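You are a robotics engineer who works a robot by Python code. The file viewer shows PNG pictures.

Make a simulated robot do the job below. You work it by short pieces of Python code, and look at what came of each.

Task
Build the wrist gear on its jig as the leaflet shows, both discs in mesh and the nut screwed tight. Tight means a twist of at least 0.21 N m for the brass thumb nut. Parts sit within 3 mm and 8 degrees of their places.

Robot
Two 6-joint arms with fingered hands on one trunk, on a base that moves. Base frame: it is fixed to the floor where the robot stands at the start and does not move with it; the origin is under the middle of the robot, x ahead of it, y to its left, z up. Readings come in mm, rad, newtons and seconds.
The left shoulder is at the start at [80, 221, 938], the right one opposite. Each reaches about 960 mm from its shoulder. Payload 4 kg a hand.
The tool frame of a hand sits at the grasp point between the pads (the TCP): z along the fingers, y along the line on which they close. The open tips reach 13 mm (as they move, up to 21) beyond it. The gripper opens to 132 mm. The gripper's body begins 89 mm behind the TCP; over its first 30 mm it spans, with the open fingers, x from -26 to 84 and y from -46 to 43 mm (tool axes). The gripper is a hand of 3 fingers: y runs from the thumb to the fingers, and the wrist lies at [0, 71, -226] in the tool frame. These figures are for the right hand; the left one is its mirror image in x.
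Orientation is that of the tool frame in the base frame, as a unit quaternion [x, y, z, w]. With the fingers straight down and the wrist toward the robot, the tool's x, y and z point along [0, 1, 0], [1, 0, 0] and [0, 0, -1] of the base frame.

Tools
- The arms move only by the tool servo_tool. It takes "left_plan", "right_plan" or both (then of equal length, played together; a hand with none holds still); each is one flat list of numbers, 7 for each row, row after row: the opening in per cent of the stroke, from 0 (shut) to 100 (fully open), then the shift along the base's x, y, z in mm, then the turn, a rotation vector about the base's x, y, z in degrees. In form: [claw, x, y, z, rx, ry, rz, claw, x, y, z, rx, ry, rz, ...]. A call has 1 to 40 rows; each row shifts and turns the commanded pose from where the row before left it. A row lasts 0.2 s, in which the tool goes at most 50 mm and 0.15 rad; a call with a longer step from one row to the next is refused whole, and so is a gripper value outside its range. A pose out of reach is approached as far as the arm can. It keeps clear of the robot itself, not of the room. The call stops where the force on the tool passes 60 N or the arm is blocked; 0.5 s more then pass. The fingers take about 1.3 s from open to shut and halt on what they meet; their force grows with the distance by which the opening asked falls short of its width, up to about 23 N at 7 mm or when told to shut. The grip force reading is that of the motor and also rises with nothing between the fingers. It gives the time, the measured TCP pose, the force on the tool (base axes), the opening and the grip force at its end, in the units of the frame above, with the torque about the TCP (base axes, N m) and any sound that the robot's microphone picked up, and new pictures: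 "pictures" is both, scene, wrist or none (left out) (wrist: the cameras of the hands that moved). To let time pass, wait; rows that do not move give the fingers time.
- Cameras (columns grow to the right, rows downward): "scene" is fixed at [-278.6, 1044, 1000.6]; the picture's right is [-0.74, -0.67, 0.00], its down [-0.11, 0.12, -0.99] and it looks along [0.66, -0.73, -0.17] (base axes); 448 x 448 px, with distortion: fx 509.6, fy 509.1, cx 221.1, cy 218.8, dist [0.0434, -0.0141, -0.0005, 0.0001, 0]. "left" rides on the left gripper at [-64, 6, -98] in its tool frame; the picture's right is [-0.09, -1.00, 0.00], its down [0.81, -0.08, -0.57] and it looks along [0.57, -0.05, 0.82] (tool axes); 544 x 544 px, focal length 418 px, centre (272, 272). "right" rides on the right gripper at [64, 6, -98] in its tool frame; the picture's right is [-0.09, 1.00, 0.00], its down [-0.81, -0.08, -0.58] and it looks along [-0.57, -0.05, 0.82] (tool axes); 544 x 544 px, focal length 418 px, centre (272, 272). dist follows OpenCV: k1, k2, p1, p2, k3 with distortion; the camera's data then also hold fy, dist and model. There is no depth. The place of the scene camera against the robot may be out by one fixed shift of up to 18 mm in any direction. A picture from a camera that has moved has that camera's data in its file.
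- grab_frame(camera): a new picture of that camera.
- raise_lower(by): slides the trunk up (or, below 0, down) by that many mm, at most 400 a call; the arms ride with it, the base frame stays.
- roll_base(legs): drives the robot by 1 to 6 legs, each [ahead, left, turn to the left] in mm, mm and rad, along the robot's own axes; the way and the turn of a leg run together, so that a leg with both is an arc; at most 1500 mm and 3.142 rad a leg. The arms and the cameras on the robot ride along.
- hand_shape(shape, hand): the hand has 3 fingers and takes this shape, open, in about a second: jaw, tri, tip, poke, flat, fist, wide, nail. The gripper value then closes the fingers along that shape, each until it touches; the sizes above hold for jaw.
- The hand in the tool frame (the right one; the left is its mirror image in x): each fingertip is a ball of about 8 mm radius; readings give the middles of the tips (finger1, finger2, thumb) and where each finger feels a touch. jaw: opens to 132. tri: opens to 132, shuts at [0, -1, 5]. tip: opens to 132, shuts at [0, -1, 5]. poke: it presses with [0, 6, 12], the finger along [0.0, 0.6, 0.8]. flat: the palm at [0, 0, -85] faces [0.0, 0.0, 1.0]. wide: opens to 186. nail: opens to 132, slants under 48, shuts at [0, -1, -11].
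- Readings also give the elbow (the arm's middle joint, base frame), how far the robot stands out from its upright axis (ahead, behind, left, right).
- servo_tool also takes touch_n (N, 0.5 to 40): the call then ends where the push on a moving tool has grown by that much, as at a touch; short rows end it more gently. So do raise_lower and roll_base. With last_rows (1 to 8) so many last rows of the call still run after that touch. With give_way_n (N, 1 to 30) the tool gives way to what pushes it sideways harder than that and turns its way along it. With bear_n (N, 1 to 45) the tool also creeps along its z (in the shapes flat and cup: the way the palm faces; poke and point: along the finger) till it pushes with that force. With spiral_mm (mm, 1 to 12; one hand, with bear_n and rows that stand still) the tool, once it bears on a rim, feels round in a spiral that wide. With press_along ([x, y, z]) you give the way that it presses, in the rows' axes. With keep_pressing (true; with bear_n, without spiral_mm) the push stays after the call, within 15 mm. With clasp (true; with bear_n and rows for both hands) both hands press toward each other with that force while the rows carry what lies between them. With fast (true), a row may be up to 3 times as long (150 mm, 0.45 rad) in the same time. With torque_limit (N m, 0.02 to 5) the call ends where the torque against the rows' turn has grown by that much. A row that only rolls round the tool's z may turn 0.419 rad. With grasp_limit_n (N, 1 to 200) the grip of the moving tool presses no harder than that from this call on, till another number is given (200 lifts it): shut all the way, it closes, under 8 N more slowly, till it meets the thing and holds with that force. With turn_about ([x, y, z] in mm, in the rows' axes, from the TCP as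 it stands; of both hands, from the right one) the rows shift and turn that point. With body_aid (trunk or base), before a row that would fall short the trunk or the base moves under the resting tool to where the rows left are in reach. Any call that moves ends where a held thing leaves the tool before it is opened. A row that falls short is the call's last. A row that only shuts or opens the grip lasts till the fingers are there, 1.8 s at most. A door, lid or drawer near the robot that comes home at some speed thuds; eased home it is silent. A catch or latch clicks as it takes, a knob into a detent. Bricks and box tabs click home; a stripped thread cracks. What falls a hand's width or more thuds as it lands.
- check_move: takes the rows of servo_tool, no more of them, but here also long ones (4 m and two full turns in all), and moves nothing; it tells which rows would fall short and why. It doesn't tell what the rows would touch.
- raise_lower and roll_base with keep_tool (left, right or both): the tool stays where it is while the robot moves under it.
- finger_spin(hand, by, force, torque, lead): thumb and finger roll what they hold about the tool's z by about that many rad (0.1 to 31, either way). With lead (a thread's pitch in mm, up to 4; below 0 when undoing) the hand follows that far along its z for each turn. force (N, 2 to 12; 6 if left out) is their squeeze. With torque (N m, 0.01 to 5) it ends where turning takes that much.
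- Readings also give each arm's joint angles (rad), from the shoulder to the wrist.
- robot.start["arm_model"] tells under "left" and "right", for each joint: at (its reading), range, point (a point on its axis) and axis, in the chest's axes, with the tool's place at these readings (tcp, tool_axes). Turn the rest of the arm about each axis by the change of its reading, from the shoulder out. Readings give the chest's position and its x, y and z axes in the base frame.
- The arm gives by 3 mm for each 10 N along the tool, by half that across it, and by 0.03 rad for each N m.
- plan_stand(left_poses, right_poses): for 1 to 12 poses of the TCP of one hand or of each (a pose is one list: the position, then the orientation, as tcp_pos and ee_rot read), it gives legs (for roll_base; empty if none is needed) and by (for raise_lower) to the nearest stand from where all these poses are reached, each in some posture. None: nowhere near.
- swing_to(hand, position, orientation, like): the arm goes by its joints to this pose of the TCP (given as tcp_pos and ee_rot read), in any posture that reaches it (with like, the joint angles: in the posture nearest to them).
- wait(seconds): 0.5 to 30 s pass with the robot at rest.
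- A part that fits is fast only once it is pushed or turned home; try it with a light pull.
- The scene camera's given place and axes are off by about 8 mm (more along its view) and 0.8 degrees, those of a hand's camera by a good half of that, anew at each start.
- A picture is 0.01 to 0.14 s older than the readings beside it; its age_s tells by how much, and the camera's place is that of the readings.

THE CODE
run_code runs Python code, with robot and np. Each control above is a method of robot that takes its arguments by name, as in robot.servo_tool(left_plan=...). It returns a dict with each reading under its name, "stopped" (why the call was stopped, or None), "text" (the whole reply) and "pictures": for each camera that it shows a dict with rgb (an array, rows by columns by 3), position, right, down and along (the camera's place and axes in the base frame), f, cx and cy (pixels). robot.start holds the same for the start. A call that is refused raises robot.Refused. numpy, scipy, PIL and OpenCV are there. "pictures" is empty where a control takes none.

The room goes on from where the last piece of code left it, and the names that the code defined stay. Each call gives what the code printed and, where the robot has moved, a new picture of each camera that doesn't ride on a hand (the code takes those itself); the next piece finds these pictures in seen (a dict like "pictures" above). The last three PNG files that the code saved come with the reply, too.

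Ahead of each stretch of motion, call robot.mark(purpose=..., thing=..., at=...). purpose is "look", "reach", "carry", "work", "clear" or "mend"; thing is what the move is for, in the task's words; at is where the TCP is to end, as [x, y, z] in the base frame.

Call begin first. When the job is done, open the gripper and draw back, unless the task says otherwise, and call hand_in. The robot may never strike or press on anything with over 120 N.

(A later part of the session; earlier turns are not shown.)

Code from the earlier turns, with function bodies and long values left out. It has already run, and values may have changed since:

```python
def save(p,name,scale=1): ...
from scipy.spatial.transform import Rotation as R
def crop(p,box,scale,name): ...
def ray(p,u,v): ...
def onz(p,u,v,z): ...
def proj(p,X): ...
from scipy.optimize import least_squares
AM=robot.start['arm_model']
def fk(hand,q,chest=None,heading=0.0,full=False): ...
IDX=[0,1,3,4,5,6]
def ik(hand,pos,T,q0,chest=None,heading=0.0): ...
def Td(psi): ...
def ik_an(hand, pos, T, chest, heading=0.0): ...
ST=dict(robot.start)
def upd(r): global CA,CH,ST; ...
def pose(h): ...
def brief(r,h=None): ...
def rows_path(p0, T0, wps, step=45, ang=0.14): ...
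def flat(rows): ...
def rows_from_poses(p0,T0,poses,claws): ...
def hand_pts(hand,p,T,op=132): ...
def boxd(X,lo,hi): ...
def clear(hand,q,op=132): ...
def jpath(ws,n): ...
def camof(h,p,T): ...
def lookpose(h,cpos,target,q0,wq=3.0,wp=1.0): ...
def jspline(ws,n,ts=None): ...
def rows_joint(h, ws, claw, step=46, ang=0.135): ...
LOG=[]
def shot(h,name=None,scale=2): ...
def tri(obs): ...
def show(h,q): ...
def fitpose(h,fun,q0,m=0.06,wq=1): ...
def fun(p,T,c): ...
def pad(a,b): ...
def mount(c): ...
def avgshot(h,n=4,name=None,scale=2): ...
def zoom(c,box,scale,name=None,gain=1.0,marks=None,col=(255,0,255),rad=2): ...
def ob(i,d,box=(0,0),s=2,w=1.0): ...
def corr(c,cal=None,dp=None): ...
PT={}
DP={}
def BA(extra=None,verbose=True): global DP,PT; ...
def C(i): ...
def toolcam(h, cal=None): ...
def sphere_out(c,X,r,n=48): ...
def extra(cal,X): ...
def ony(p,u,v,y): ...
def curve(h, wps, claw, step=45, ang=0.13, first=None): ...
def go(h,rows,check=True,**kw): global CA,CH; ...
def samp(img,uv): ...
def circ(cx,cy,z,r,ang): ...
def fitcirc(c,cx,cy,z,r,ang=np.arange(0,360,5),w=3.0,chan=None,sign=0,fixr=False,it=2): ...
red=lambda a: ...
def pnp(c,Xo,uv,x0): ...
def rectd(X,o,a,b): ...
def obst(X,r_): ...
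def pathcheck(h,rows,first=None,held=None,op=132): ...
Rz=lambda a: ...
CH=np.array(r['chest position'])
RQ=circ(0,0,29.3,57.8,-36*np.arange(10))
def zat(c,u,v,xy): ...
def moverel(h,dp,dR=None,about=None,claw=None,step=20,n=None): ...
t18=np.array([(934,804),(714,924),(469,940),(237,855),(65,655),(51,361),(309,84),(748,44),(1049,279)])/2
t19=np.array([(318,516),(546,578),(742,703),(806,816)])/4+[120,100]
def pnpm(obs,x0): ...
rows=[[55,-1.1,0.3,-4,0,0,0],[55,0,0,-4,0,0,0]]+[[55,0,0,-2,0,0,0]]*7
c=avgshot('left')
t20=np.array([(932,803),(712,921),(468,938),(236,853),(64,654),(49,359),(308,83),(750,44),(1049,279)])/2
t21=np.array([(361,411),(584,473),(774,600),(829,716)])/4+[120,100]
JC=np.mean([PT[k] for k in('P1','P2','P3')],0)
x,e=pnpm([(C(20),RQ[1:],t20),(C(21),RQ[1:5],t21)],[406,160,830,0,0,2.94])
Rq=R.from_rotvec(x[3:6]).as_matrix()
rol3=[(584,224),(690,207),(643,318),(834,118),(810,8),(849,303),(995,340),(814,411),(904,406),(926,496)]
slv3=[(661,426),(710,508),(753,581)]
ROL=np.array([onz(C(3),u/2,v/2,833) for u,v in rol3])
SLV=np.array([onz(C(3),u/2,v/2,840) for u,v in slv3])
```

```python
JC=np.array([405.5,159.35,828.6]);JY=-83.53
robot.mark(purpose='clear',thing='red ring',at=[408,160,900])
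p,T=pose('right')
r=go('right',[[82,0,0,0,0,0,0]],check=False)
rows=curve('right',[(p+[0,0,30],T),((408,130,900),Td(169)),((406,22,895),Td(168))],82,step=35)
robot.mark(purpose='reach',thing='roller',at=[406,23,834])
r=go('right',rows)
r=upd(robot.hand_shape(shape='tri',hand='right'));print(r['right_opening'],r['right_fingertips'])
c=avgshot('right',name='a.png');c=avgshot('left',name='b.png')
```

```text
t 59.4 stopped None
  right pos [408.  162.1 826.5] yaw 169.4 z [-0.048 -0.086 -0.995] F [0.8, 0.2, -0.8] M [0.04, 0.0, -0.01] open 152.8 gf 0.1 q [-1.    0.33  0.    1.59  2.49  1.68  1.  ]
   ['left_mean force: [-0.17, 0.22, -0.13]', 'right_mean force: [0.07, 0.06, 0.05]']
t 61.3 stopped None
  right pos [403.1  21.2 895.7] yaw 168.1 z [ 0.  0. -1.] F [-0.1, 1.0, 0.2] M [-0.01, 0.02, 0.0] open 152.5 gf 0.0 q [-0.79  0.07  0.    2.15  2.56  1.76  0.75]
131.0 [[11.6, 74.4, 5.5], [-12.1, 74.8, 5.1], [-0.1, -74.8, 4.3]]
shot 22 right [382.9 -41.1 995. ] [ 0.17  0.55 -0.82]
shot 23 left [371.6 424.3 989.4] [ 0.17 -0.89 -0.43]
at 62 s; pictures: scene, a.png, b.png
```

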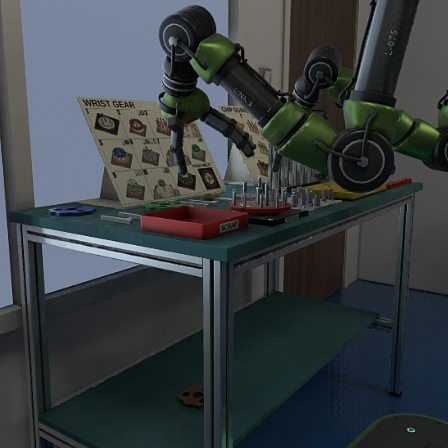

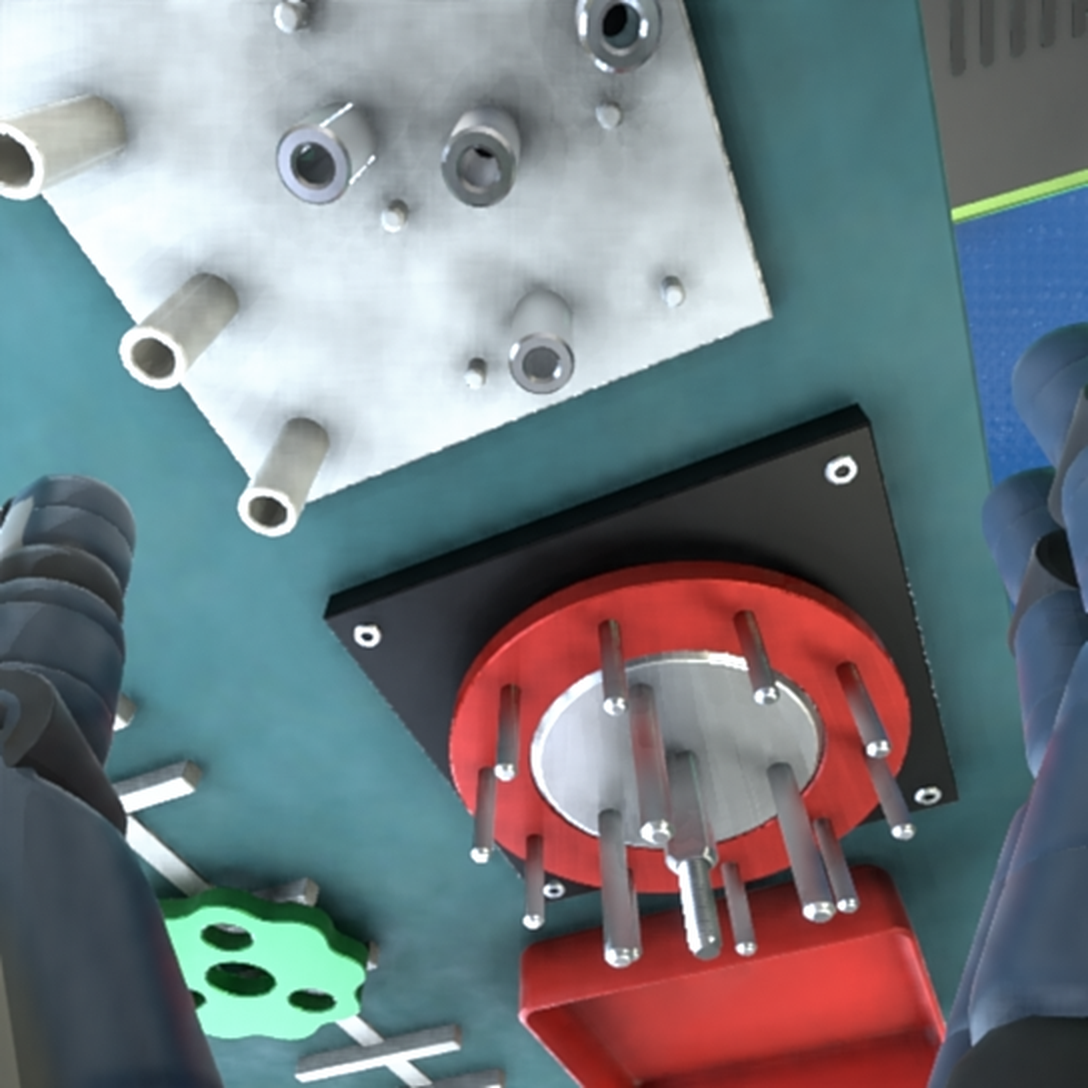

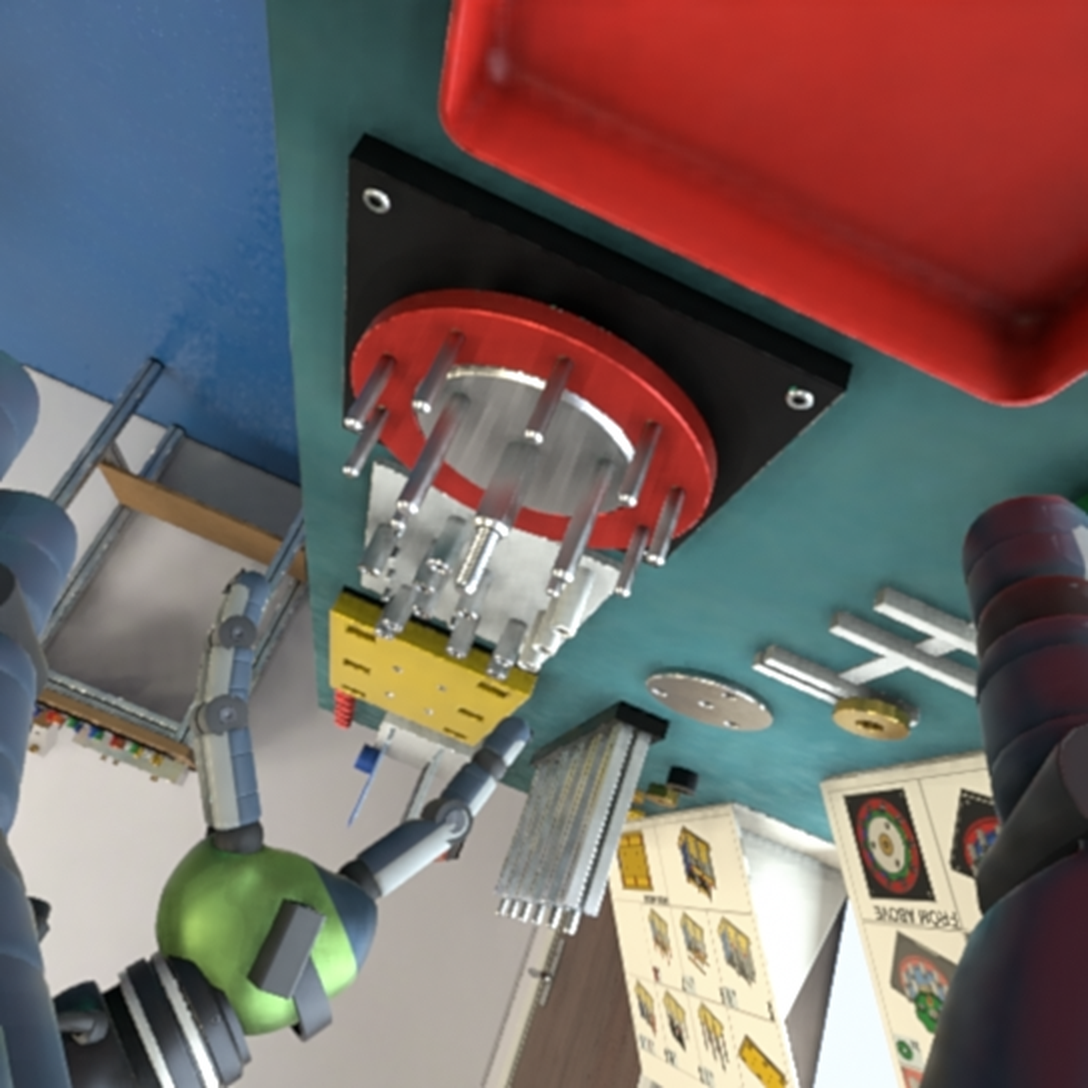

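```python
ob(3,{'R%d'%k:rol3[k] for k in range(10)});ob(3,dict(slv3=slv3[0],slv2=slv3[1]))
ob(22,dict(R9=(542,364),R8=(478,169),R7=(312,163),R6=(618,29),slv1=(268,510),slv2=(153,357),sC=(367,635),sD=(841,470),sA=(928,796),sB=(553,889),P3=(656,833),P2=(820,912),P1=(622,958),jC=(326,617),grn=(241,978),
  v1=(848,906),v2=(745,949),v4=(532,921),v5=(481,856),v6=(504,773),v7=(615,707),v8=(766,695),v9=(878,750),v0=(903,832)))
ob(20,{'v%d'%(k+1):2*t20[k] for k in range(4,9)},w=0.6)
ob(23,dict(sA=(376,200),sB=(799,399),v0=(353,424),v1=(421,406),v2=(533,437),v3=(628,500),v4=(655,558),v5=(623,592),v9=(350,470),P2=(408,507),P1=(563,576)))
BA(extra,False)
for k in ['R6','R7','R8','R9','slv1','slv2']+['v%d'%k for k in range(10)]: print(k,PT[k].round(1),np.linalg.norm((PT[k]-JC)[:2]).round(1),(np.degrees(np.arctan2(*(PT[k]-JC)[1::-1]))%36).round(1))
def vispose(i):
    # tool pose of shot i as the calibrated camera gives it
    c=C(i);tc=toolcam(c['hand']);M=np.array([c['right'],c['down'],c['along']]).T;Mt=np.array([tc['right'],tc['down'],tc['along']]).T
    T=M@Mt.T;return c['position']-T@tc['position'],T
print(vispose(22)[0],toolcam('right')['position'])
rows=moverel('right',np.r_[PT['R9'][:2],858]-vispose(22)[0],claw=20,step=8)
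r=go('right',rows+[[20,0,0,0,0,0,0]]);print(r['right_fingertips'])
c=avgshot('right',name='a.png');c=avgshot('left');zoom(c,(80,220,300,470),4.5,'b.png')
```

```text
cal [ 3.59 -3.59  1.31 -0.35 -0.12  0.18] [-1.75  1.49 -6.12 -0.03  0.1  -0.19] 
sd [0.5  0.45 0.45 0.08 0.09 0.08 0.43 0.46 0.49 0.1  0.09 0.07] cost 105.05288443355799
big [(3, 'nut10', array([-1.6,  1. ])), (12, 'lfR', array([ 0.1, -1.1])), (16, 'SH', array([0.2, 1.1])), (20, 'SH', array([-0.9, -2.2])), (22, 'P1', array([-1.4,  0.1]))]
R6 [375.4 -30.9 833.5] 192.6 9.0
R7 [434.1 -27.2 835.3] 188.8 26.7
R8 [405.8 -16.9 832.7] 176.2 18.1
R9 [405.9  23.8 831.8] 135.5 18.2
slv1 [474.5  35.7 840.8] 141.6 11.2
slv2 [479.   -4.4 841.1] 179.5 6.2
v0 [348.5 171.5 858.3] 58.3 24.0
v1 [366.3 202.6 858.1] 58.4 24.2
v2 [398.9 217.2 858.4] 58.3 24.5
v3 [434.1 210.4 858.2] 58.5 24.7
v4 [458.2 183.9 858. ] 58.1 25.0
v5 [462.3 148.  858. ] 57.9 24.7
v6 [444.8 116.8 858.1] 57.9 24.7
v7 [411.9 102.2 857.9] 57.5 24.4
v8 [376.3 109.4 857.3] 57.8 23.7
v9 [352.4 135.8 858.1] 58.1 23.9
[403.00961349  20.17630756 896.40544555] [  66.7449673     4.88557985 -104.09266811]
t 64.0 stopped None
  right pos [407.6  25.3 856.9] yaw 168.0 z [-0.    -0.003 -1.   ] F [0.6, -0.1, -1.0] M [-0.05, 0.0, -0.03] open 30.7 gf 0.0 q [-0.79  0.04  0.    2.07  2.56  1.66  0.82]
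[[11.4, 21.9, 5.2], [-11.7, 24.5, 4.8], [-0.5, -23.2, 4.0]]
shot 24 right [387.9 -36.6 955.1] [ 0.17  0.55 -0.82]
shot 25 left [371.6 424.3 989.4] [ 0.17 -0.89 -0.43]
at 64 s; pictures: scene, a.png, b.png
```

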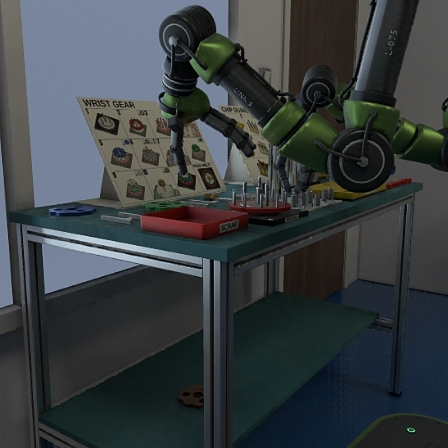

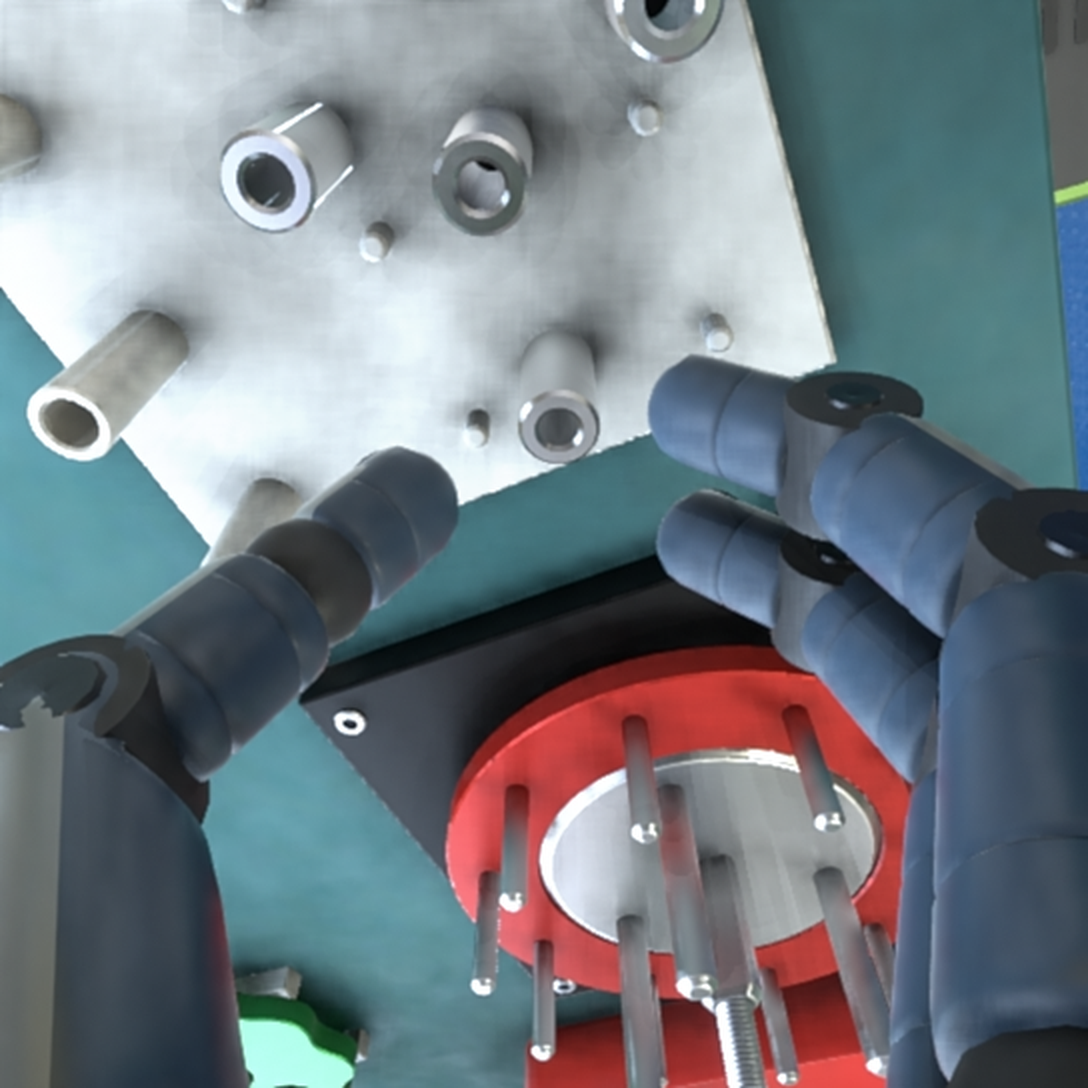

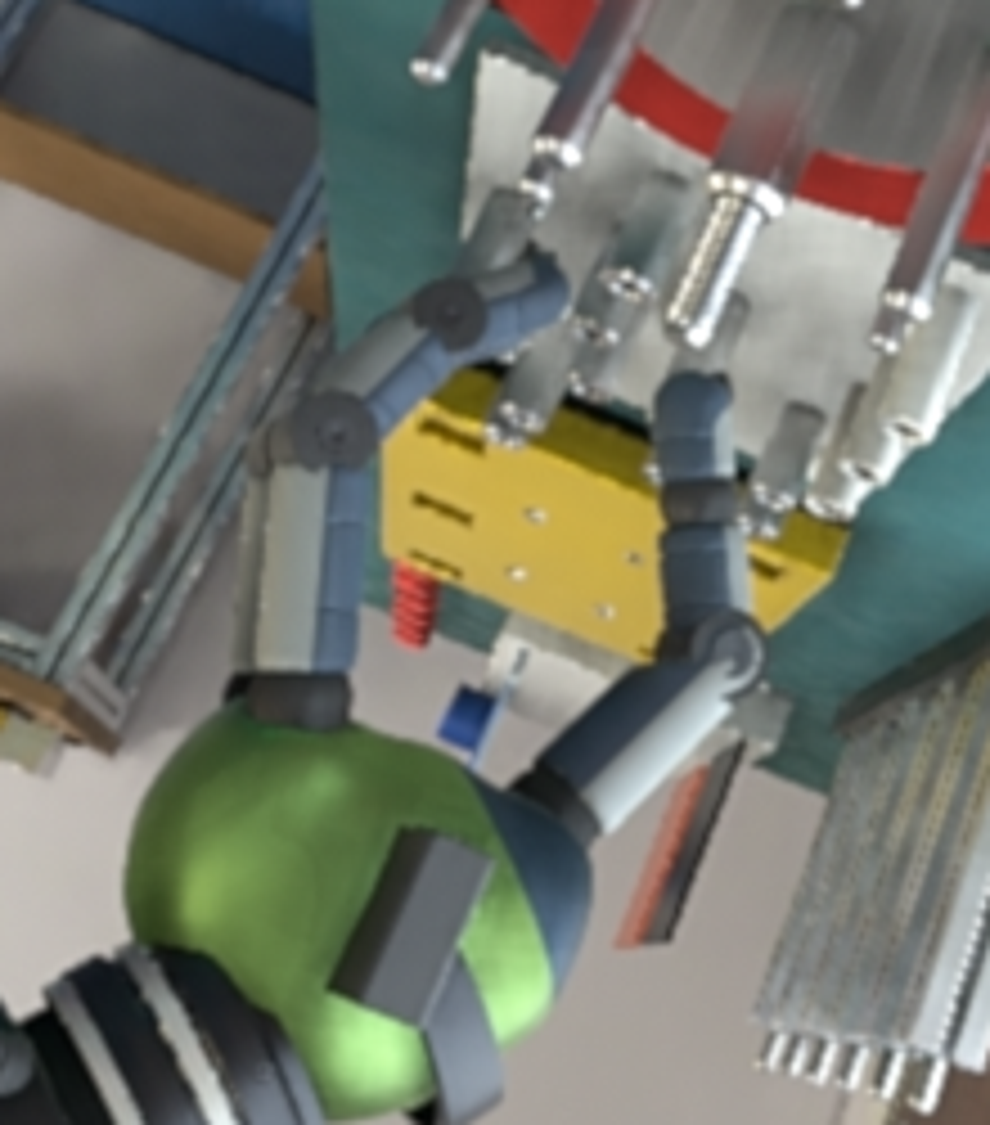

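```python
ob(24,dict(R9=(559,427),R8=(480,186),R7=(266,181),slv2=(70,423),sC=(349,722),P3=(696,988),v5=(483,987),v6=(511,902),v7=(645,832),v8=(829,821),v4=(542,1052),v2=(786,1079)))
BA(extra,False)
for k in ['R7','R8','R9']: print(k,PT[k].round(1))
tc=toolcam('right');print(tc['position'],vispose(24)[0])
mk=np.concatenate([sphere_out(tc,X,8,32) for X in ST['right_fingertips']])
f9,e=fitcirc(C(24),*PT['R9'][:2],833,6.5,w=1.2);print(f9,e,fitcirc(C(24),*PT['R9'][:2],833,3.3,w=1.0))
mk=np.r_[mk,proj(C(24),circ(*f9[:2],833,6.5,np.arange(0,360,15))),proj(C(24),circ(*f9[:2],805,6.5,np.arange(0,360,15)))]
zoom(LOG[24],(160,140,400,320),5,'a.png',marks=mk)
p,T=vispose(24)
def onplane(c,u,v,p0,n):
    o,d=ray(c,u,v);return o+d*((p0-o)@n)/(d@n)
for n,(u,v),xx in [('fd',(450,313),-20),('fm',(337,432),-20),('fb',(310,700),-20),('td',(700,502),0),('tm',(728,652),-9),('tb',(560,800),0),('ttip',(692,405),0)]:
    X=onplane(C(25),80+u/4.5,220+v/4.5,p+xx*T[:,0],T[:,0]);print(n,(T.T@(X-p)).round(1))
```

```text
cal [ 3.64 -3.56  1.3  -0.34 -0.13  0.18] [-1.74  1.47 -6.14 -0.03  0.1  -0.18] 
sd [0.5  0.45 0.45 0.08 0.09 0.08 0.43 0.46 0.49 0.1  0.09 0.07] cost 111.01241483328582
big [(3, 'nut10', array([-1.6,  1. ])), (12, 'lfR', array([ 0.1, -1.1])), (16, 'SH', array([0.2, 1.1])), (20, 'SH', array([-0.9, -2.2])), (22, 'P1', array([-1.5,  0.1]))]
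R7 [434.1 -26.9 835. ]
R8 [405.7 -16.8 832.7]
R9 [405.9  24.  831.8]
[  66.82327988    4.89613906 -104.08411753] [407.52561727  24.25219929 856.9198514 ]
[405.83628926  23.59705131   6.96306625] 0.0873784173605241 (array([405.97443012,  23.90679926,   4.13950062]), 0.08355564168031915)
fd [-20.   39.3  -9.6]
fm [-20.   48.5 -41.7]
fb [-20.   30.  -88.7]
td [  0.  -34.8 -13.2]
tm [ -9.  -50.8 -42.4]
tb [  0.  -31.7 -83.8]
ttip [  0.  -23.8   5.8]
at 64 s; pictures: a.png
```

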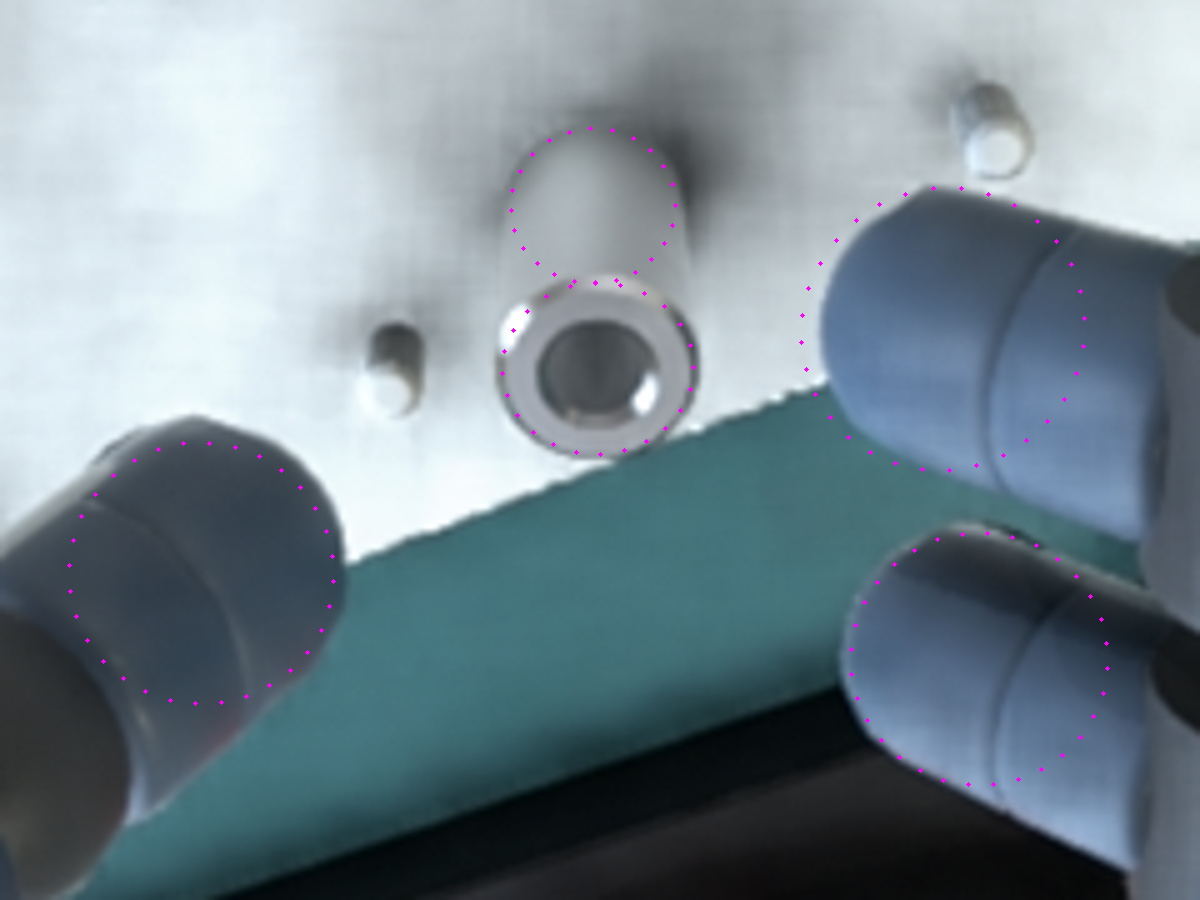

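```python
def finger_pts(h,hand='right'):
    out=[]
    for x in (12,-12):
        ch=np.array([[x,h,5],[x,h+17,-9],[x,h*0.6+35,-41],[x,30,-89.]])
        for a,b in zip(ch[:-1],ch[1:]): out+=list(np.linspace(a,b,8))
    ch=np.array([[0,-h-.5,4],[0,-h-13,-13],[0,-h*0.6-37,-42],[0,-32,-84.]])
    for a,b in zip(ch[:-1],ch[1:]): out+=list(np.linspace(a,b,8))
    return np.array(out)
def cylclear(X,cyl,rf=9):
    m=1e9
    for x,y,zt,r_ in cyl:
        d=np.hypot(np.maximum(np.hypot(X[:,0]-x,X[:,1]-y)-r_,0),np.maximum(X[:,2]-zt,0))-rf;m=min(m,d.min())
    return m
ROL=np.array([onz(C(3),u/2,v/2,832.5)[:2] for u,v in rol3]);ROL[7]=(434.4,-25.9);ROL[8]=(405.7,-16.8);ROL[9]=(405.9,23.8)
print(ROL.round(1))
SLV=np.array([(483.4,-44),(479,-4.4),(474.5,35.7)])
PINAZ=[(168.47-36*k)%360 for k in range(10)]
PIN=np.array([JC[:2]+58.05*np.array([np.cos(np.radians(a)),np.sin(np.radians(a))]) for a in PINAZ])
JIG=[(*PT[k][:2],876.4,3) for k in('P1','P2','P3')]+[(*JC[:2],888.4,4),(*JC[:2],866,6.5)]
def clr(xy,z,psi,cyl,h=15.5):
    T=Td(psi);p=np.r_[xy,z]-2.5*T[:,1];return cylclear(p+finger_pts(h)@T.T,cyl)
PS=list(range(110,231,10))
print('psi',PS)
for k in range(10):
    cyl=[(*ROL[j],832.5,7) for j in range(10) if j!=k]+[(*s,841,5.5) for s in SLV]
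    print('R',k,[int(clr(ROL[k],833,ps,cyl)) for ps in PS])
for k in range(10):
    cyl=JIG+[(*PIN[j],858,7) for j in range(10) if j!=k]
    print('pin',k,round(PINAZ[k]),[int(clr(PIN[k],857,ps,cyl,14.5)) for ps in PS])
def reach(xy,z,psi,q0=[-0.8,0.1,0,2,2.55,1.7,0.8],hand='right',m=0.04):
    q,e=ik(hand,np.r_[xy,z],Td(psi),q0,heading=0);rg=np.array(AM[hand]['range'])[IDX]
    return e<0.5 and min((q[IDX]-rg[:,0]).min(),(rg[:,1]-q[IDX]).min())>m
for n,xy,z in [('R0',ROL[0],880),('R4',ROL[4],880),('R6',ROL[6],880),('R9',ROL[9],890)]+[('p%d'%k,PIN[k],895) for k in range(0,10,2)]:
    print(n,[ps for ps in PS if reach(xy,z,ps)])
```

```text
[[ 482.1 -115.8]
 [ 450.3 -107.6]
 [ 476.4  -80. ]
 [ 405.4 -114.6]
 [ 404.7 -143.1]
 [ 414.1  -59.7]
 [ 375.3  -30.2]
 [ 434.4  -25.9]
 [ 405.7  -16.8]
 [ 405.9   23.8]]
psi [110, 120, 130, 140, 150, 160, 170, 180, 190, 200, 210, 220, 230]
R 0 [-1, -3, -5, -5, -4, -1, -1, -4, -5, -6, -4, -1, 1]
R 1 [5, 7, 3, 0, -2, -4, -4, -3, 0, 3, 1, 0, 0]
R 2 [-7, -2, 2, 5, 8, 6, 3, 0, -1, -2, -1, 0, 0]
R 3 [-4, 0, 2, 6, 9, 10, 7, 4, 1, -1, -3, -6, -8]
R 4 [-7, -8, -8, -5, -2, 0, 2, 5, 8, 11, 8, 5, 1]
R 5 [2, 1, 1, 3, 6, 4, 4, 6, 9, 10, 6, 3, 0]
R 6 [7, 10, 9, 7, 8, 7, 3, 0, -3, -4, -4, -2, 0]
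R 7 [-4, -6, -7, -7, -5, -2, -3, -6, -7, -7, -5, -2, 0]
R 8 [0, 0, 0, -3, -5, -7, -6, -5, -4, -1, -1, -4, -5]
R 9 [4, 7, 11, 15, 19, 21, 18, 15, 12, 10, 7, 3, 0]
pin 0 168 [-1, 1, 5, 6, 3, -1, -5, -9, -8, -4, 0, 0, -1]
pin 1 132 [-9, -5, 0, 3, 8, 8, 5, 1, 0, -3, -4, -4, -2]
pin 2 96 [5, 4, 2, 3, 0, -2, -4, -4, -3, 0, 0, -3, -4]
pin 3 60 [1, -1, -3, -4, -4, -1, 0, -2, -4, -4, -2, -1, -5]
pin 4 24 [-4, -2, 0, -3, -6, -9, -9, -4, 0, -4, -9, -9, -6]
pin 5 348 [-3, -4, -4, -2, -2, -2, 1, 3, 0, -3, -4, -4, -2]
pin 6 312 [0, 1, -3, -8, -6, -2, -4, -8, -6, -1, 0, -3, -4]
pin 7 276 [-6, -9, -9, -5, -4, -1, 0, -2, -4, -4, -2, 0, 2]
pin 8 240 [-4, -2, 0, -1, -3, -4, -3, -1, 0, -4, -7, -5, 0]
pin 9 204 [-3, -4, -4, -2, 0, 3, 6, 8, 6, 2, 2, 3, -1]
R0 [120, 130, 140, 150, 160, 170]
R4 [130, 140, 150, 160, 170]
R6 [150, 160, 170, 180]
R9 [150, 160, 170, 180, 190]
p0 [160, 170, 180, 190, 200, 210]
p2 [150, 160, 170, 180, 190, 200]
p4 [140, 150, 160, 170, 180, 190, 200]
p6 [150, 160, 170, 180, 190]
p8 [160, 170, 180, 190, 200]
at 64 s; pictures: none, as the robot has not moved
```

```python
PS=list(range(110,221,5))
RCH={}
for k in range(10):
    RCH['R',k]=[ps for ps in PS if reach(ROL[k],862,ps) and reach(ROL[k],833,ps)]
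    RCH['p',k]=[ps for ps in PS if reach(PIN[k],893,ps) and reach(PIN[k],857,ps)]
print({k:(v[0],v[-1]) for k,v in RCH.items()})
left=list(range(10));
while left:
    best=[]
    for k in left:
        cyl=[(*ROL[j],832.5,7) for j in left if j!=k]+[(*s,841,5.5) for s in SLV]
        sc=[(min(clr(ROL[k],833.5,ps,cyl,15),7)-0.02*abs(ps-165),ps) for ps in RCH['R',k]];best.append((max(sc),k))
    (sc,ps),k=max(best);print('R',k,ps,round(sc,1));left.remove(k)
for k in range(10):
    cyl=JIG+[(*PIN[j],856.2,7) for j in range(10) if j!=k]
    print('pin',k,round(PINAZ[k]),[(dz,)+max((round(clr(PIN[k],857+dz,ps,cyl,14.5),1),ps) for ps in RCH['p',k]) for dz in (0,4,8,12,16)])
```

```text
{('R', 0): (115, 170), ('p', 0): (160, 210), ('R', 1): (120, 170), ('p', 1): (155, 210), ('R', 2): (120, 170), ('p', 2): (150, 205), ('R', 3): (125, 170), ('p', 3): (140, 200), ('R', 4): (120, 170), ('p', 4): (140, 200), ('R', 5): (130, 180), ('p', 5): (140, 195), ('R', 6): (140, 185), ('p', 6): (145, 195), ('R', 7): (130, 180), ('p', 7): (150, 195), ('R', 8): (135, 185), ('p', 8): (155, 200), ('R', 9): (140, 190), ('p', 9): (160, 205)}
R 9 165 7.0
R 3 165 7.0
R 4 165 7.0
R 6 160 6.9
R 5 165 7.0
R 2 160 6.8
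R 1 120 6.1
R 0 165 7.0
R 8 135 -1.6
R 7 165 7.0
pin 0 168 [(0, np.float64(0.4), 210), (4, np.float64(0.4), 210), (8, np.float64(0.4), 210), (12, np.float64(0.4), 210), (16, np.float64(0.6), 210)]
pin 1 132 [(0, np.float64(9.5), 155), (4, np.float64(9.5), 155), (8, np.float64(9.9), 155), (12, np.float64(10.8), 155), (16, np.float64(11.8), 160)]
pin 2 96 [(0, np.float64(2.1), 205), (4, np.float64(4.7), 205), (8, np.float64(7.4), 205), (12, np.float64(9.6), 205), (16, np.float64(11.4), 200)]
pin 3 60 [(0, np.float64(1.8), 170), (4, np.float64(4.4), 170), (8, np.float64(7.1), 170), (12, np.float64(9.9), 170), (16, np.float64(12.1), 170)]
pin 4 24 [(0, np.float64(-0.1), 190), (4, np.float64(-0.1), 190), (8, np.float64(-0.1), 190), (12, np.float64(-0.1), 190), (16, np.float64(0.5), 190)]
pin 5 348 [(0, np.float64(4.2), 175), (4, np.float64(4.4), 175), (8, np.float64(4.6), 180), (12, np.float64(6.2), 180), (16, np.float64(8.1), 185)]
pin 6 312 [(0, np.float64(-1.3), 160), (4, np.float64(-0.1), 165), (8, np.float64(0.6), 165), (12, np.float64(1.4), 165), (16, np.float64(2.7), 165)]
pin 7 276 [(0, np.float64(1.8), 170), (4, np.float64(2.9), 175), (8, np.float64(4.7), 180), (12, np.float64(6.2), 190), (16, np.float64(8.4), 195)]
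pin 8 240 [(0, np.float64(1.1), 190), (4, np.float64(1.9), 185), (8, np.float64(3.5), 185), (12, np.float64(6.1), 155), (16, np.float64(8.7), 155)]
pin 9 204 [(0, np.float64(9.6), 185), (4, np.float64(10.3), 185), (8, np.float64(10.7), 185), (12, np.float64(11.8), 185), (16, np.float64(13.6), 185)]
at 64 s; pictures: none, as the robot has not moved
```

```python
PS=list(range(80,231,10));print(PS)
for k in (0,4,6,7,8):
    print(k,[int(round(clr(PIN[k],857,ps,JIG,14.5))) for ps in PS]);print(' ',[int(round(clr(PIN[k],869,ps,JIG,14.5))) for ps in PS])
for k,j in ((7,8),(8,7)):
    print('R',k,[int(round(clr(ROL[k],833.5,ps,[(*ROL[j],832.5,7)]+[(*s,841,5.5) for s in SLV],15))) for ps in PS])
CH0=CH.copy()
for dz in (90,160):
    CH=CH0+[0,0,dz]
    for n,xy,z in [('p0',PIN[0],893),('p4',PIN[4],893),('p6',PIN[6],893),('R7',ROL[7],862),('R8',ROL[8],862)]:
        v=[ps for ps in range(80,231,5) if reach(xy,z,ps)];print(dz,n,v[0],v[-1])
CH=CH0
```

```text
[80, 90, 100, 110, 120, 130, 140, 150, 160, 170, 180, 190, 200, 210, 220, 230]
0 [4, 7, 10, 13, 13, 10, 7, 3, -1, -6, -9, -9, -4, 0, 5, 8]
  [4, 7, 10, 13, 13, 10, 7, 3, -1, -6, -9, -8, -4, 0, 5, 8]
4 [13, 10, 7, 5, 2, 0, -3, -6, -9, -9, -5, 0, -5, -9, -9, -6]
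  [13, 10, 7, 5, 2, 0, -3, -6, -9, -9, -5, 0, -5, -9, -9, -6]
6 [14, 12, 9, 5, 1, -4, -9, -7, -1, -4, -9, -7, -1, 3, 7, 10]
  [14, 12, 9, 6, 1, -3, -6, -3, 1, -1, -5, -5, -1, 3, 7, 10]
7 [-7, -3, -2, -6, -9, -9, -6, -3, -1, 2, 5, 8, 11, 13, 10, 7]
  [-7, -3, -2, -6, -9, -9, -6, -3, -1, 2, 5, 8, 11, 13, 10, 7]
8 [4, 8, 11, 13, 16, 19, 22, 20, 17, 12, 7, 1, -5, -7, -5, 1]
  [4, 8, 11, 13, 16, 19, 22, 20, 17, 12, 8, 3, -1, -2, -1, 3]
R 7 [4, 1, -1, -4, -6, -7, -7, -4, -2, -3, -6, -7, -7, -5, -3, 0]
R 8 [8, 11, 11, 8, 4, 1, -3, -5, -7, -6, -4, -1, 3, 6, 9, 13]
90 p0 140 210
90 p4 120 200
90 p6 125 195
90 R7 115 185
90 R8 115 185
160 p0 125 210
160 p4 80 205
160 p6 105 200
160 R7 95 185
160 R8 100 190
at 64 s; pictures: none, as the robot has not moved
```

```python
p,T=pose('left');q=np.array(ST['left_joint angles'])
for dz in (0,40,80,120,160):
    q,e=ik('left',p,T,q,CH+[0,0,dz]);print(dz,q.round(2),round(e,1))
```

```text
0 [ 0.65  0.06  0.    2.24  0.57 -1.95 -2.94] 0.0
40 [ 0.64  0.    0.    2.18  0.55 -1.84 -3.  ] 2.1
80 [ 0.62 -0.04  0.    2.11  0.5  -1.75 -3.  ] 14.7
120 [ 0.6  -0.08  0.    2.04  0.45 -1.64 -3.  ] 25.4
160 [ 0.57 -0.1   0.    1.95  0.4  -1.53 -3.  ] 34.3
at 64 s; pictures: none, as the robot has not moved
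```

```python
r=upd(robot.raise_lower(by=160,keep_tool='right'));brief(r);print(r['chest position'])
CH=np.array(r['chest position']); CA=np.array(r['chest axes']).T
c=avgshot('right',name='a.png');c=avgshot('left',name='b.png')
```

```text
t 67.0 stopped None
  left pos [ 390.9  322.  1095.8] yaw 195.9 z [-0.115 -0.548 -0.828] F [1.0, -0.4, -0.5] M [0.0, 0.02, 0.0] open 131.6 gf 0.2 q [ 0.65  0.06  0.    2.25  0.57 -1.96 -2.94]
  right pos [407.7  23.8 857.1] yaw 168.0 z [-0.003 -0.003 -1.   ] F [-1.5, 0.5, -0.9] M [-0.03, -0.03, 0.02] open 26.9 gf 0.0 q [-0.79 -0.04  0.    1.68  2.54  1.27  1.08]
[4.1, 1.9, 1475.0]
shot 26 right [387.9 -36.7 954.6] [ 0.17  0.55 -0.82]
shot 27 left [ 372.2  424.3 1148.7] [ 0.17 -0.89 -0.42]
at 67 s; pictures: scene, a.png, b.png
```

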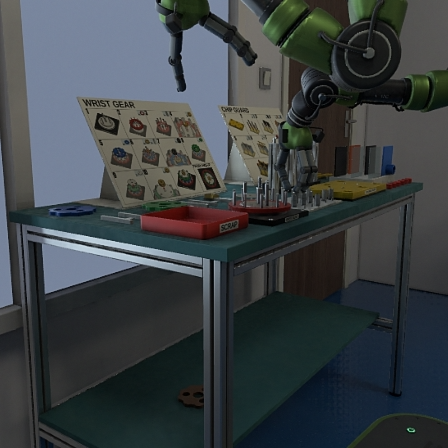

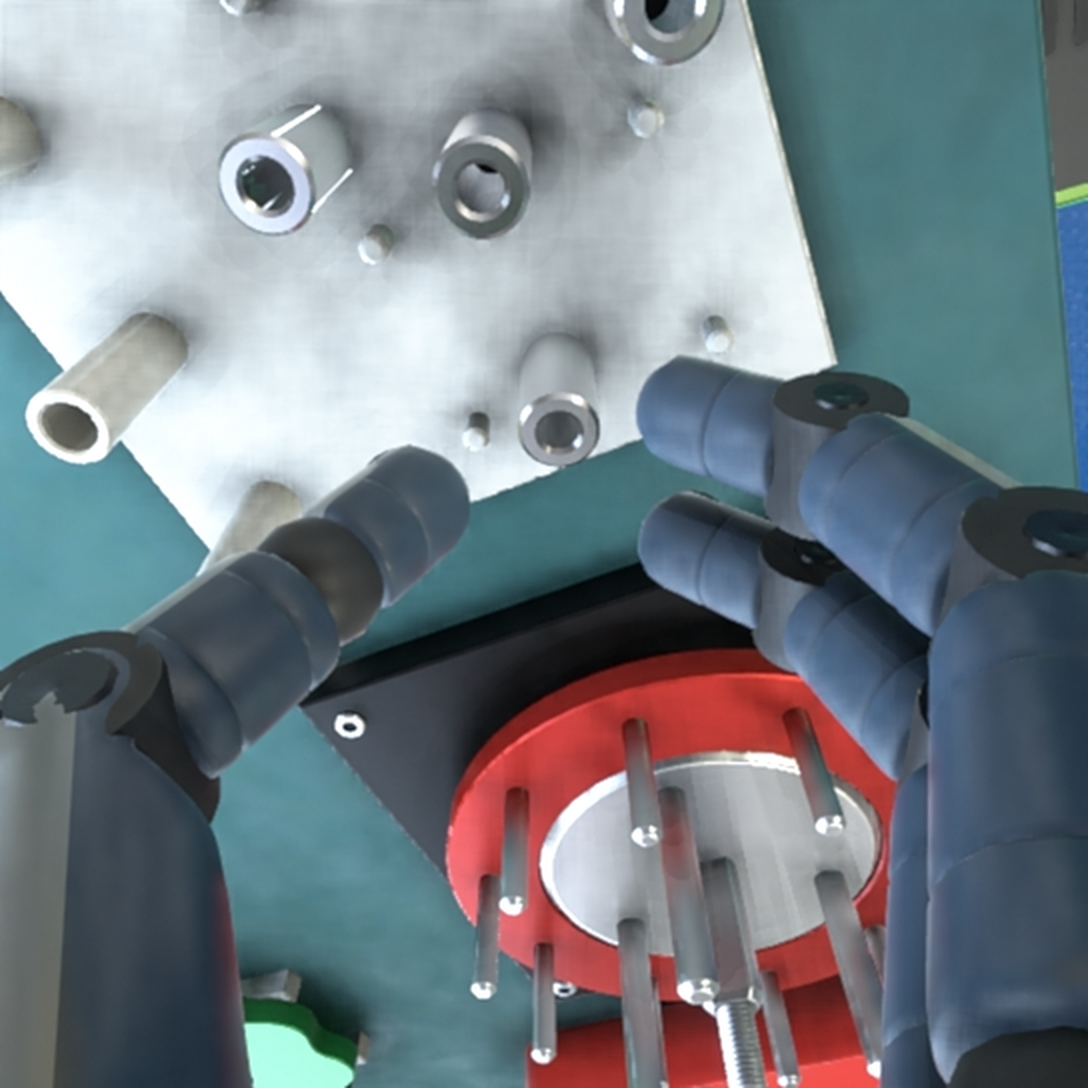

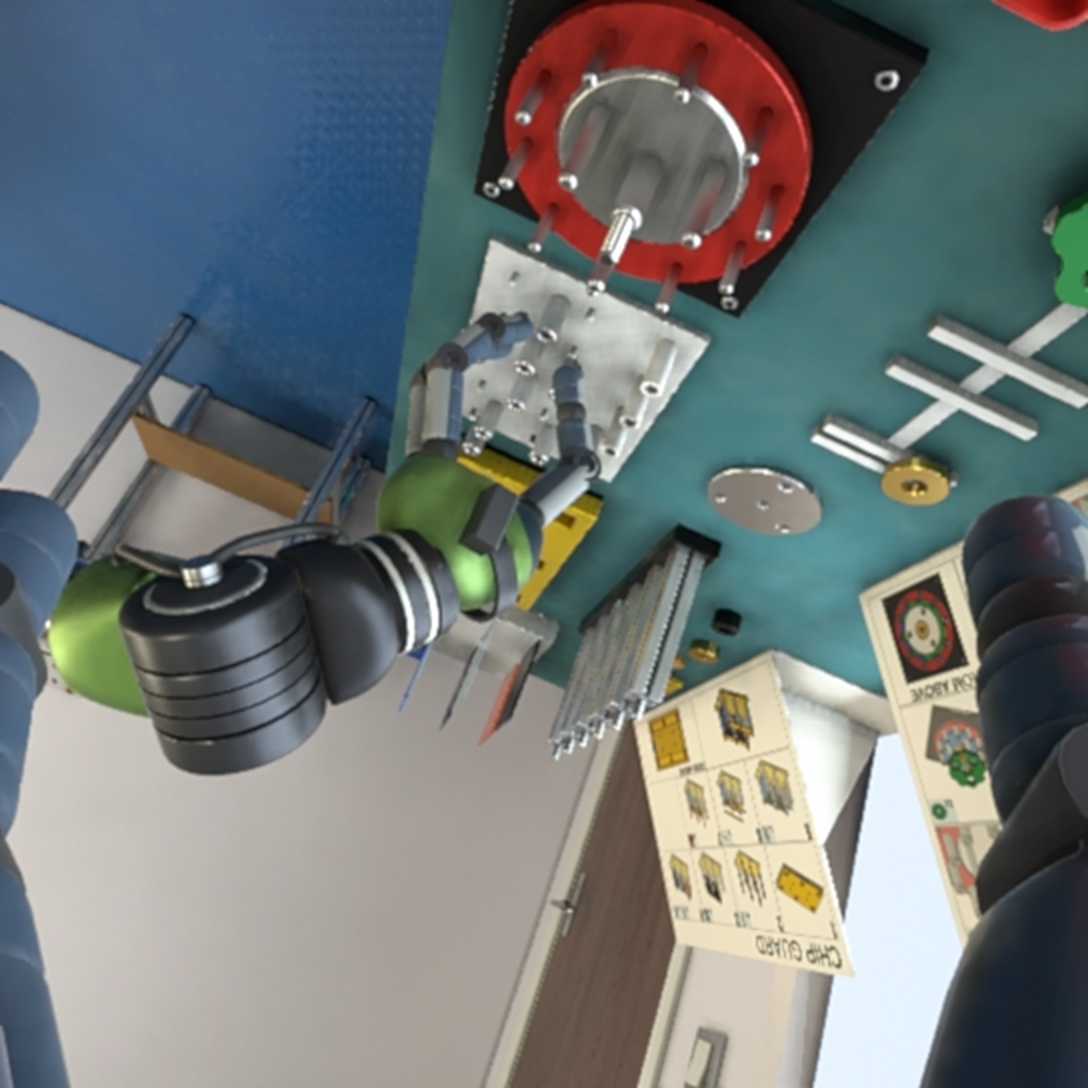

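```python
TC=toolcam('right')
def camw(i):
    # calibrated camera of shot i, its pose the mean of the two readings
    c=LOG[i];h=c['hand'];tc=toolcam(h);pv,Tv=vispose(i)
    if (i if i>=0 else len(LOG)+i) in DP: p,T=pv,Tv
    else: p=(pv+c['tcp'])/2;T=R.from_matrix([Tv,c['T']]).mean().as_matrix()
    M=T@np.array([tc['right'],tc['down'],tc['along']]).T
    d=dict(c);d.update(position=p+T@tc['position'],right=M[:,0],down=M[:,1],along=M[:,2],p=p,Tm=T);return d
def ringscore(c,G,xy,z,radii,ang=np.arange(0,360,10)):
    s=0
    for r_ in radii:
        a=proj(c,circ(*xy,z,r_-0.3,ang));b=proj(c,circ(*xy,z,r_+0.3,ang))
        d=samp(G,np.stack([a,b],1));s+=np.sqrt(np.abs(d[:,0]-d[:,1]).sum(-1)).mean()
    return s
def findring(c,xy,z,radii,w=3.0):
    G=c['rgb'].astype(np.float32);best=np.array(xy[:2],float)
    for ww,st in ((w,0.4),(0.4,0.1)):
        g=np.arange(-ww,ww+1e-6,st);cand=[best+[a,b] for a in g for b in g];sc=[ringscore(c,G,q,z,radii) for q in cand];best=cand[int(np.argmax(sc))]
    return best,max(sc)
def around(c,X,half,scale,name=None,marks=None,gain=1.0,rad=1):
    u,v=proj(c,X)[0];return zoom(c,(u-half,v-half,u+half,v+half),scale,name,gain,marks,rad=rad)
A15=np.arange(0,360,15)
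ZR=832.3
c=camw(-2);xy,s=findring(c,ROL[9],ZR,(7,4.1));print(xy,s,c['p'])
tgt=np.r_[xy,833.2]-2.5*c['Tm'][:,1]
d=tgt-c['p'];print(d)
r=go('right',[[19,d[0],d[1],-8,0,0,0],[19,0,0,(d[2]+8)/2,0,0,0],[19,0,0,(d[2]+8)/2,0,0,0]],check=False)
avgshot('right');c=camw(-1);xy,s=findring(c,xy,ZR,(7,4.1));print(xy,s,c['p'],c['Tm'].T@(np.r_[xy,ZR]-c['p']),r['right_fingertips'])
around(c,np.r_[xy,ZR],110,5,'a.png',proj(c,np.r_[circ(*xy,ZR,7,A15),circ(*xy,805,7,A15)]));
```

```text
[406.1  24.4] 23.359165 [407.62712673  24.23179254 856.71246159]
[  0.91782099  -0.35353467 -23.51643754]
t 68.0 stopped None
  right pos [408.8  24.9 833.8] yaw 168.0 z [-0.003 -0.003 -1.   ] F [-0.5, -0.8, 0.4] M [0.04, -0.04, 0.01] open 26.9 gf 0.0 q [-0.79 -0.04  0.    1.6   2.52  1.21  1.12]
shot 28 right [389.4 -36.7 932. ] [ 0.17  0.55 -0.82]
[406.5  25.1] 23.353382 [408.91245591  24.76257652 833.74689749] [0.16762815 2.42812964 1.45030953] [[11.9, 21.2, 5.3], [-11.9, 21.0, 5.2], [0.5, -21.7, 2.9]]
at 68 s; pictures: scene, a.png
```

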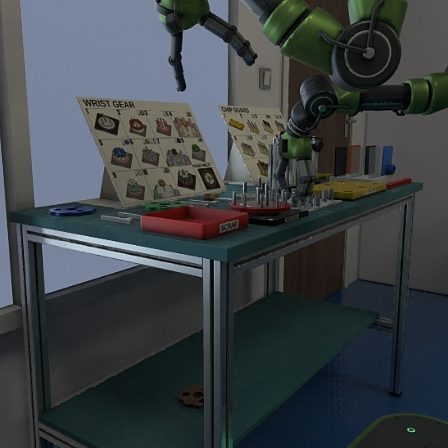

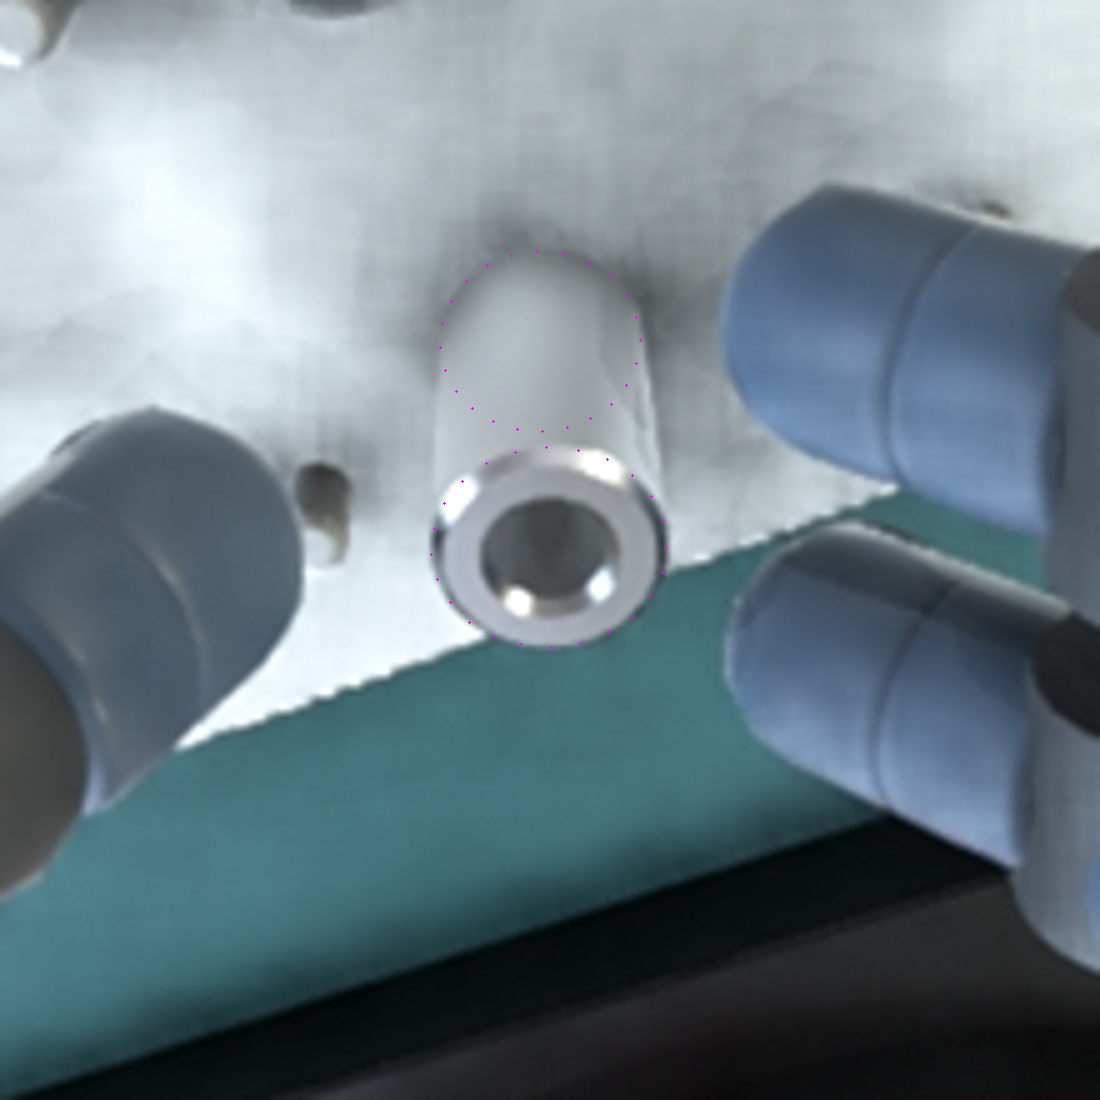

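```python
r=go('right',[[0,0,0,0,0,0,0]],check=False,grasp_limit_n=7);print(r['right_fingertips'])
avgshot('right');c=camw(-1);xy,s=findring(c,xy,ZR,(7,4.1));print(xy,s,c['p'],c['Tm'].T@(np.r_[xy,ZR]-c['p']))
around(c,np.r_[xy,ZR],80,7,'a.png',proj(c,np.r_[circ(*xy,ZR,7,A15),circ(*xy,805,7,A15)]));
```

```text
t 69.7 stopped None
  right pos [408.7  24.8 833.6] yaw 168.0 z [-0.003 -0.003 -1.   ] F [0.1, 0.2, 0.3] M [0.03, 0.01, 0.02] open 5.6 gf 5.1 q [-0.79 -0.04  0.    1.6   2.52  1.21  1.12]
   ['left_mean force: [0.02, -0.09, 0.0]', 'right_mean force: [0.14, 0.1, -0.08]', 'right_touch: [[6.8, 7.1, 4.5], [-6.2, 4.2, 4.5], [-0.3, -3.1, 4.2]]']
[[12.4, 12.7, 4.9], [-12.3, 8.1, 5.5], [0.2, -11.3, 3.1]]
shot 29 right [389.3 -36.9 931.8] [ 0.17  0.55 -0.82]
[405.1  25.5] 22.801508 [408.81350381  24.63973979 833.56175797] [-0.07220716  3.809612    1.26642565]
at 70 s; pictures: scene, a.png
```

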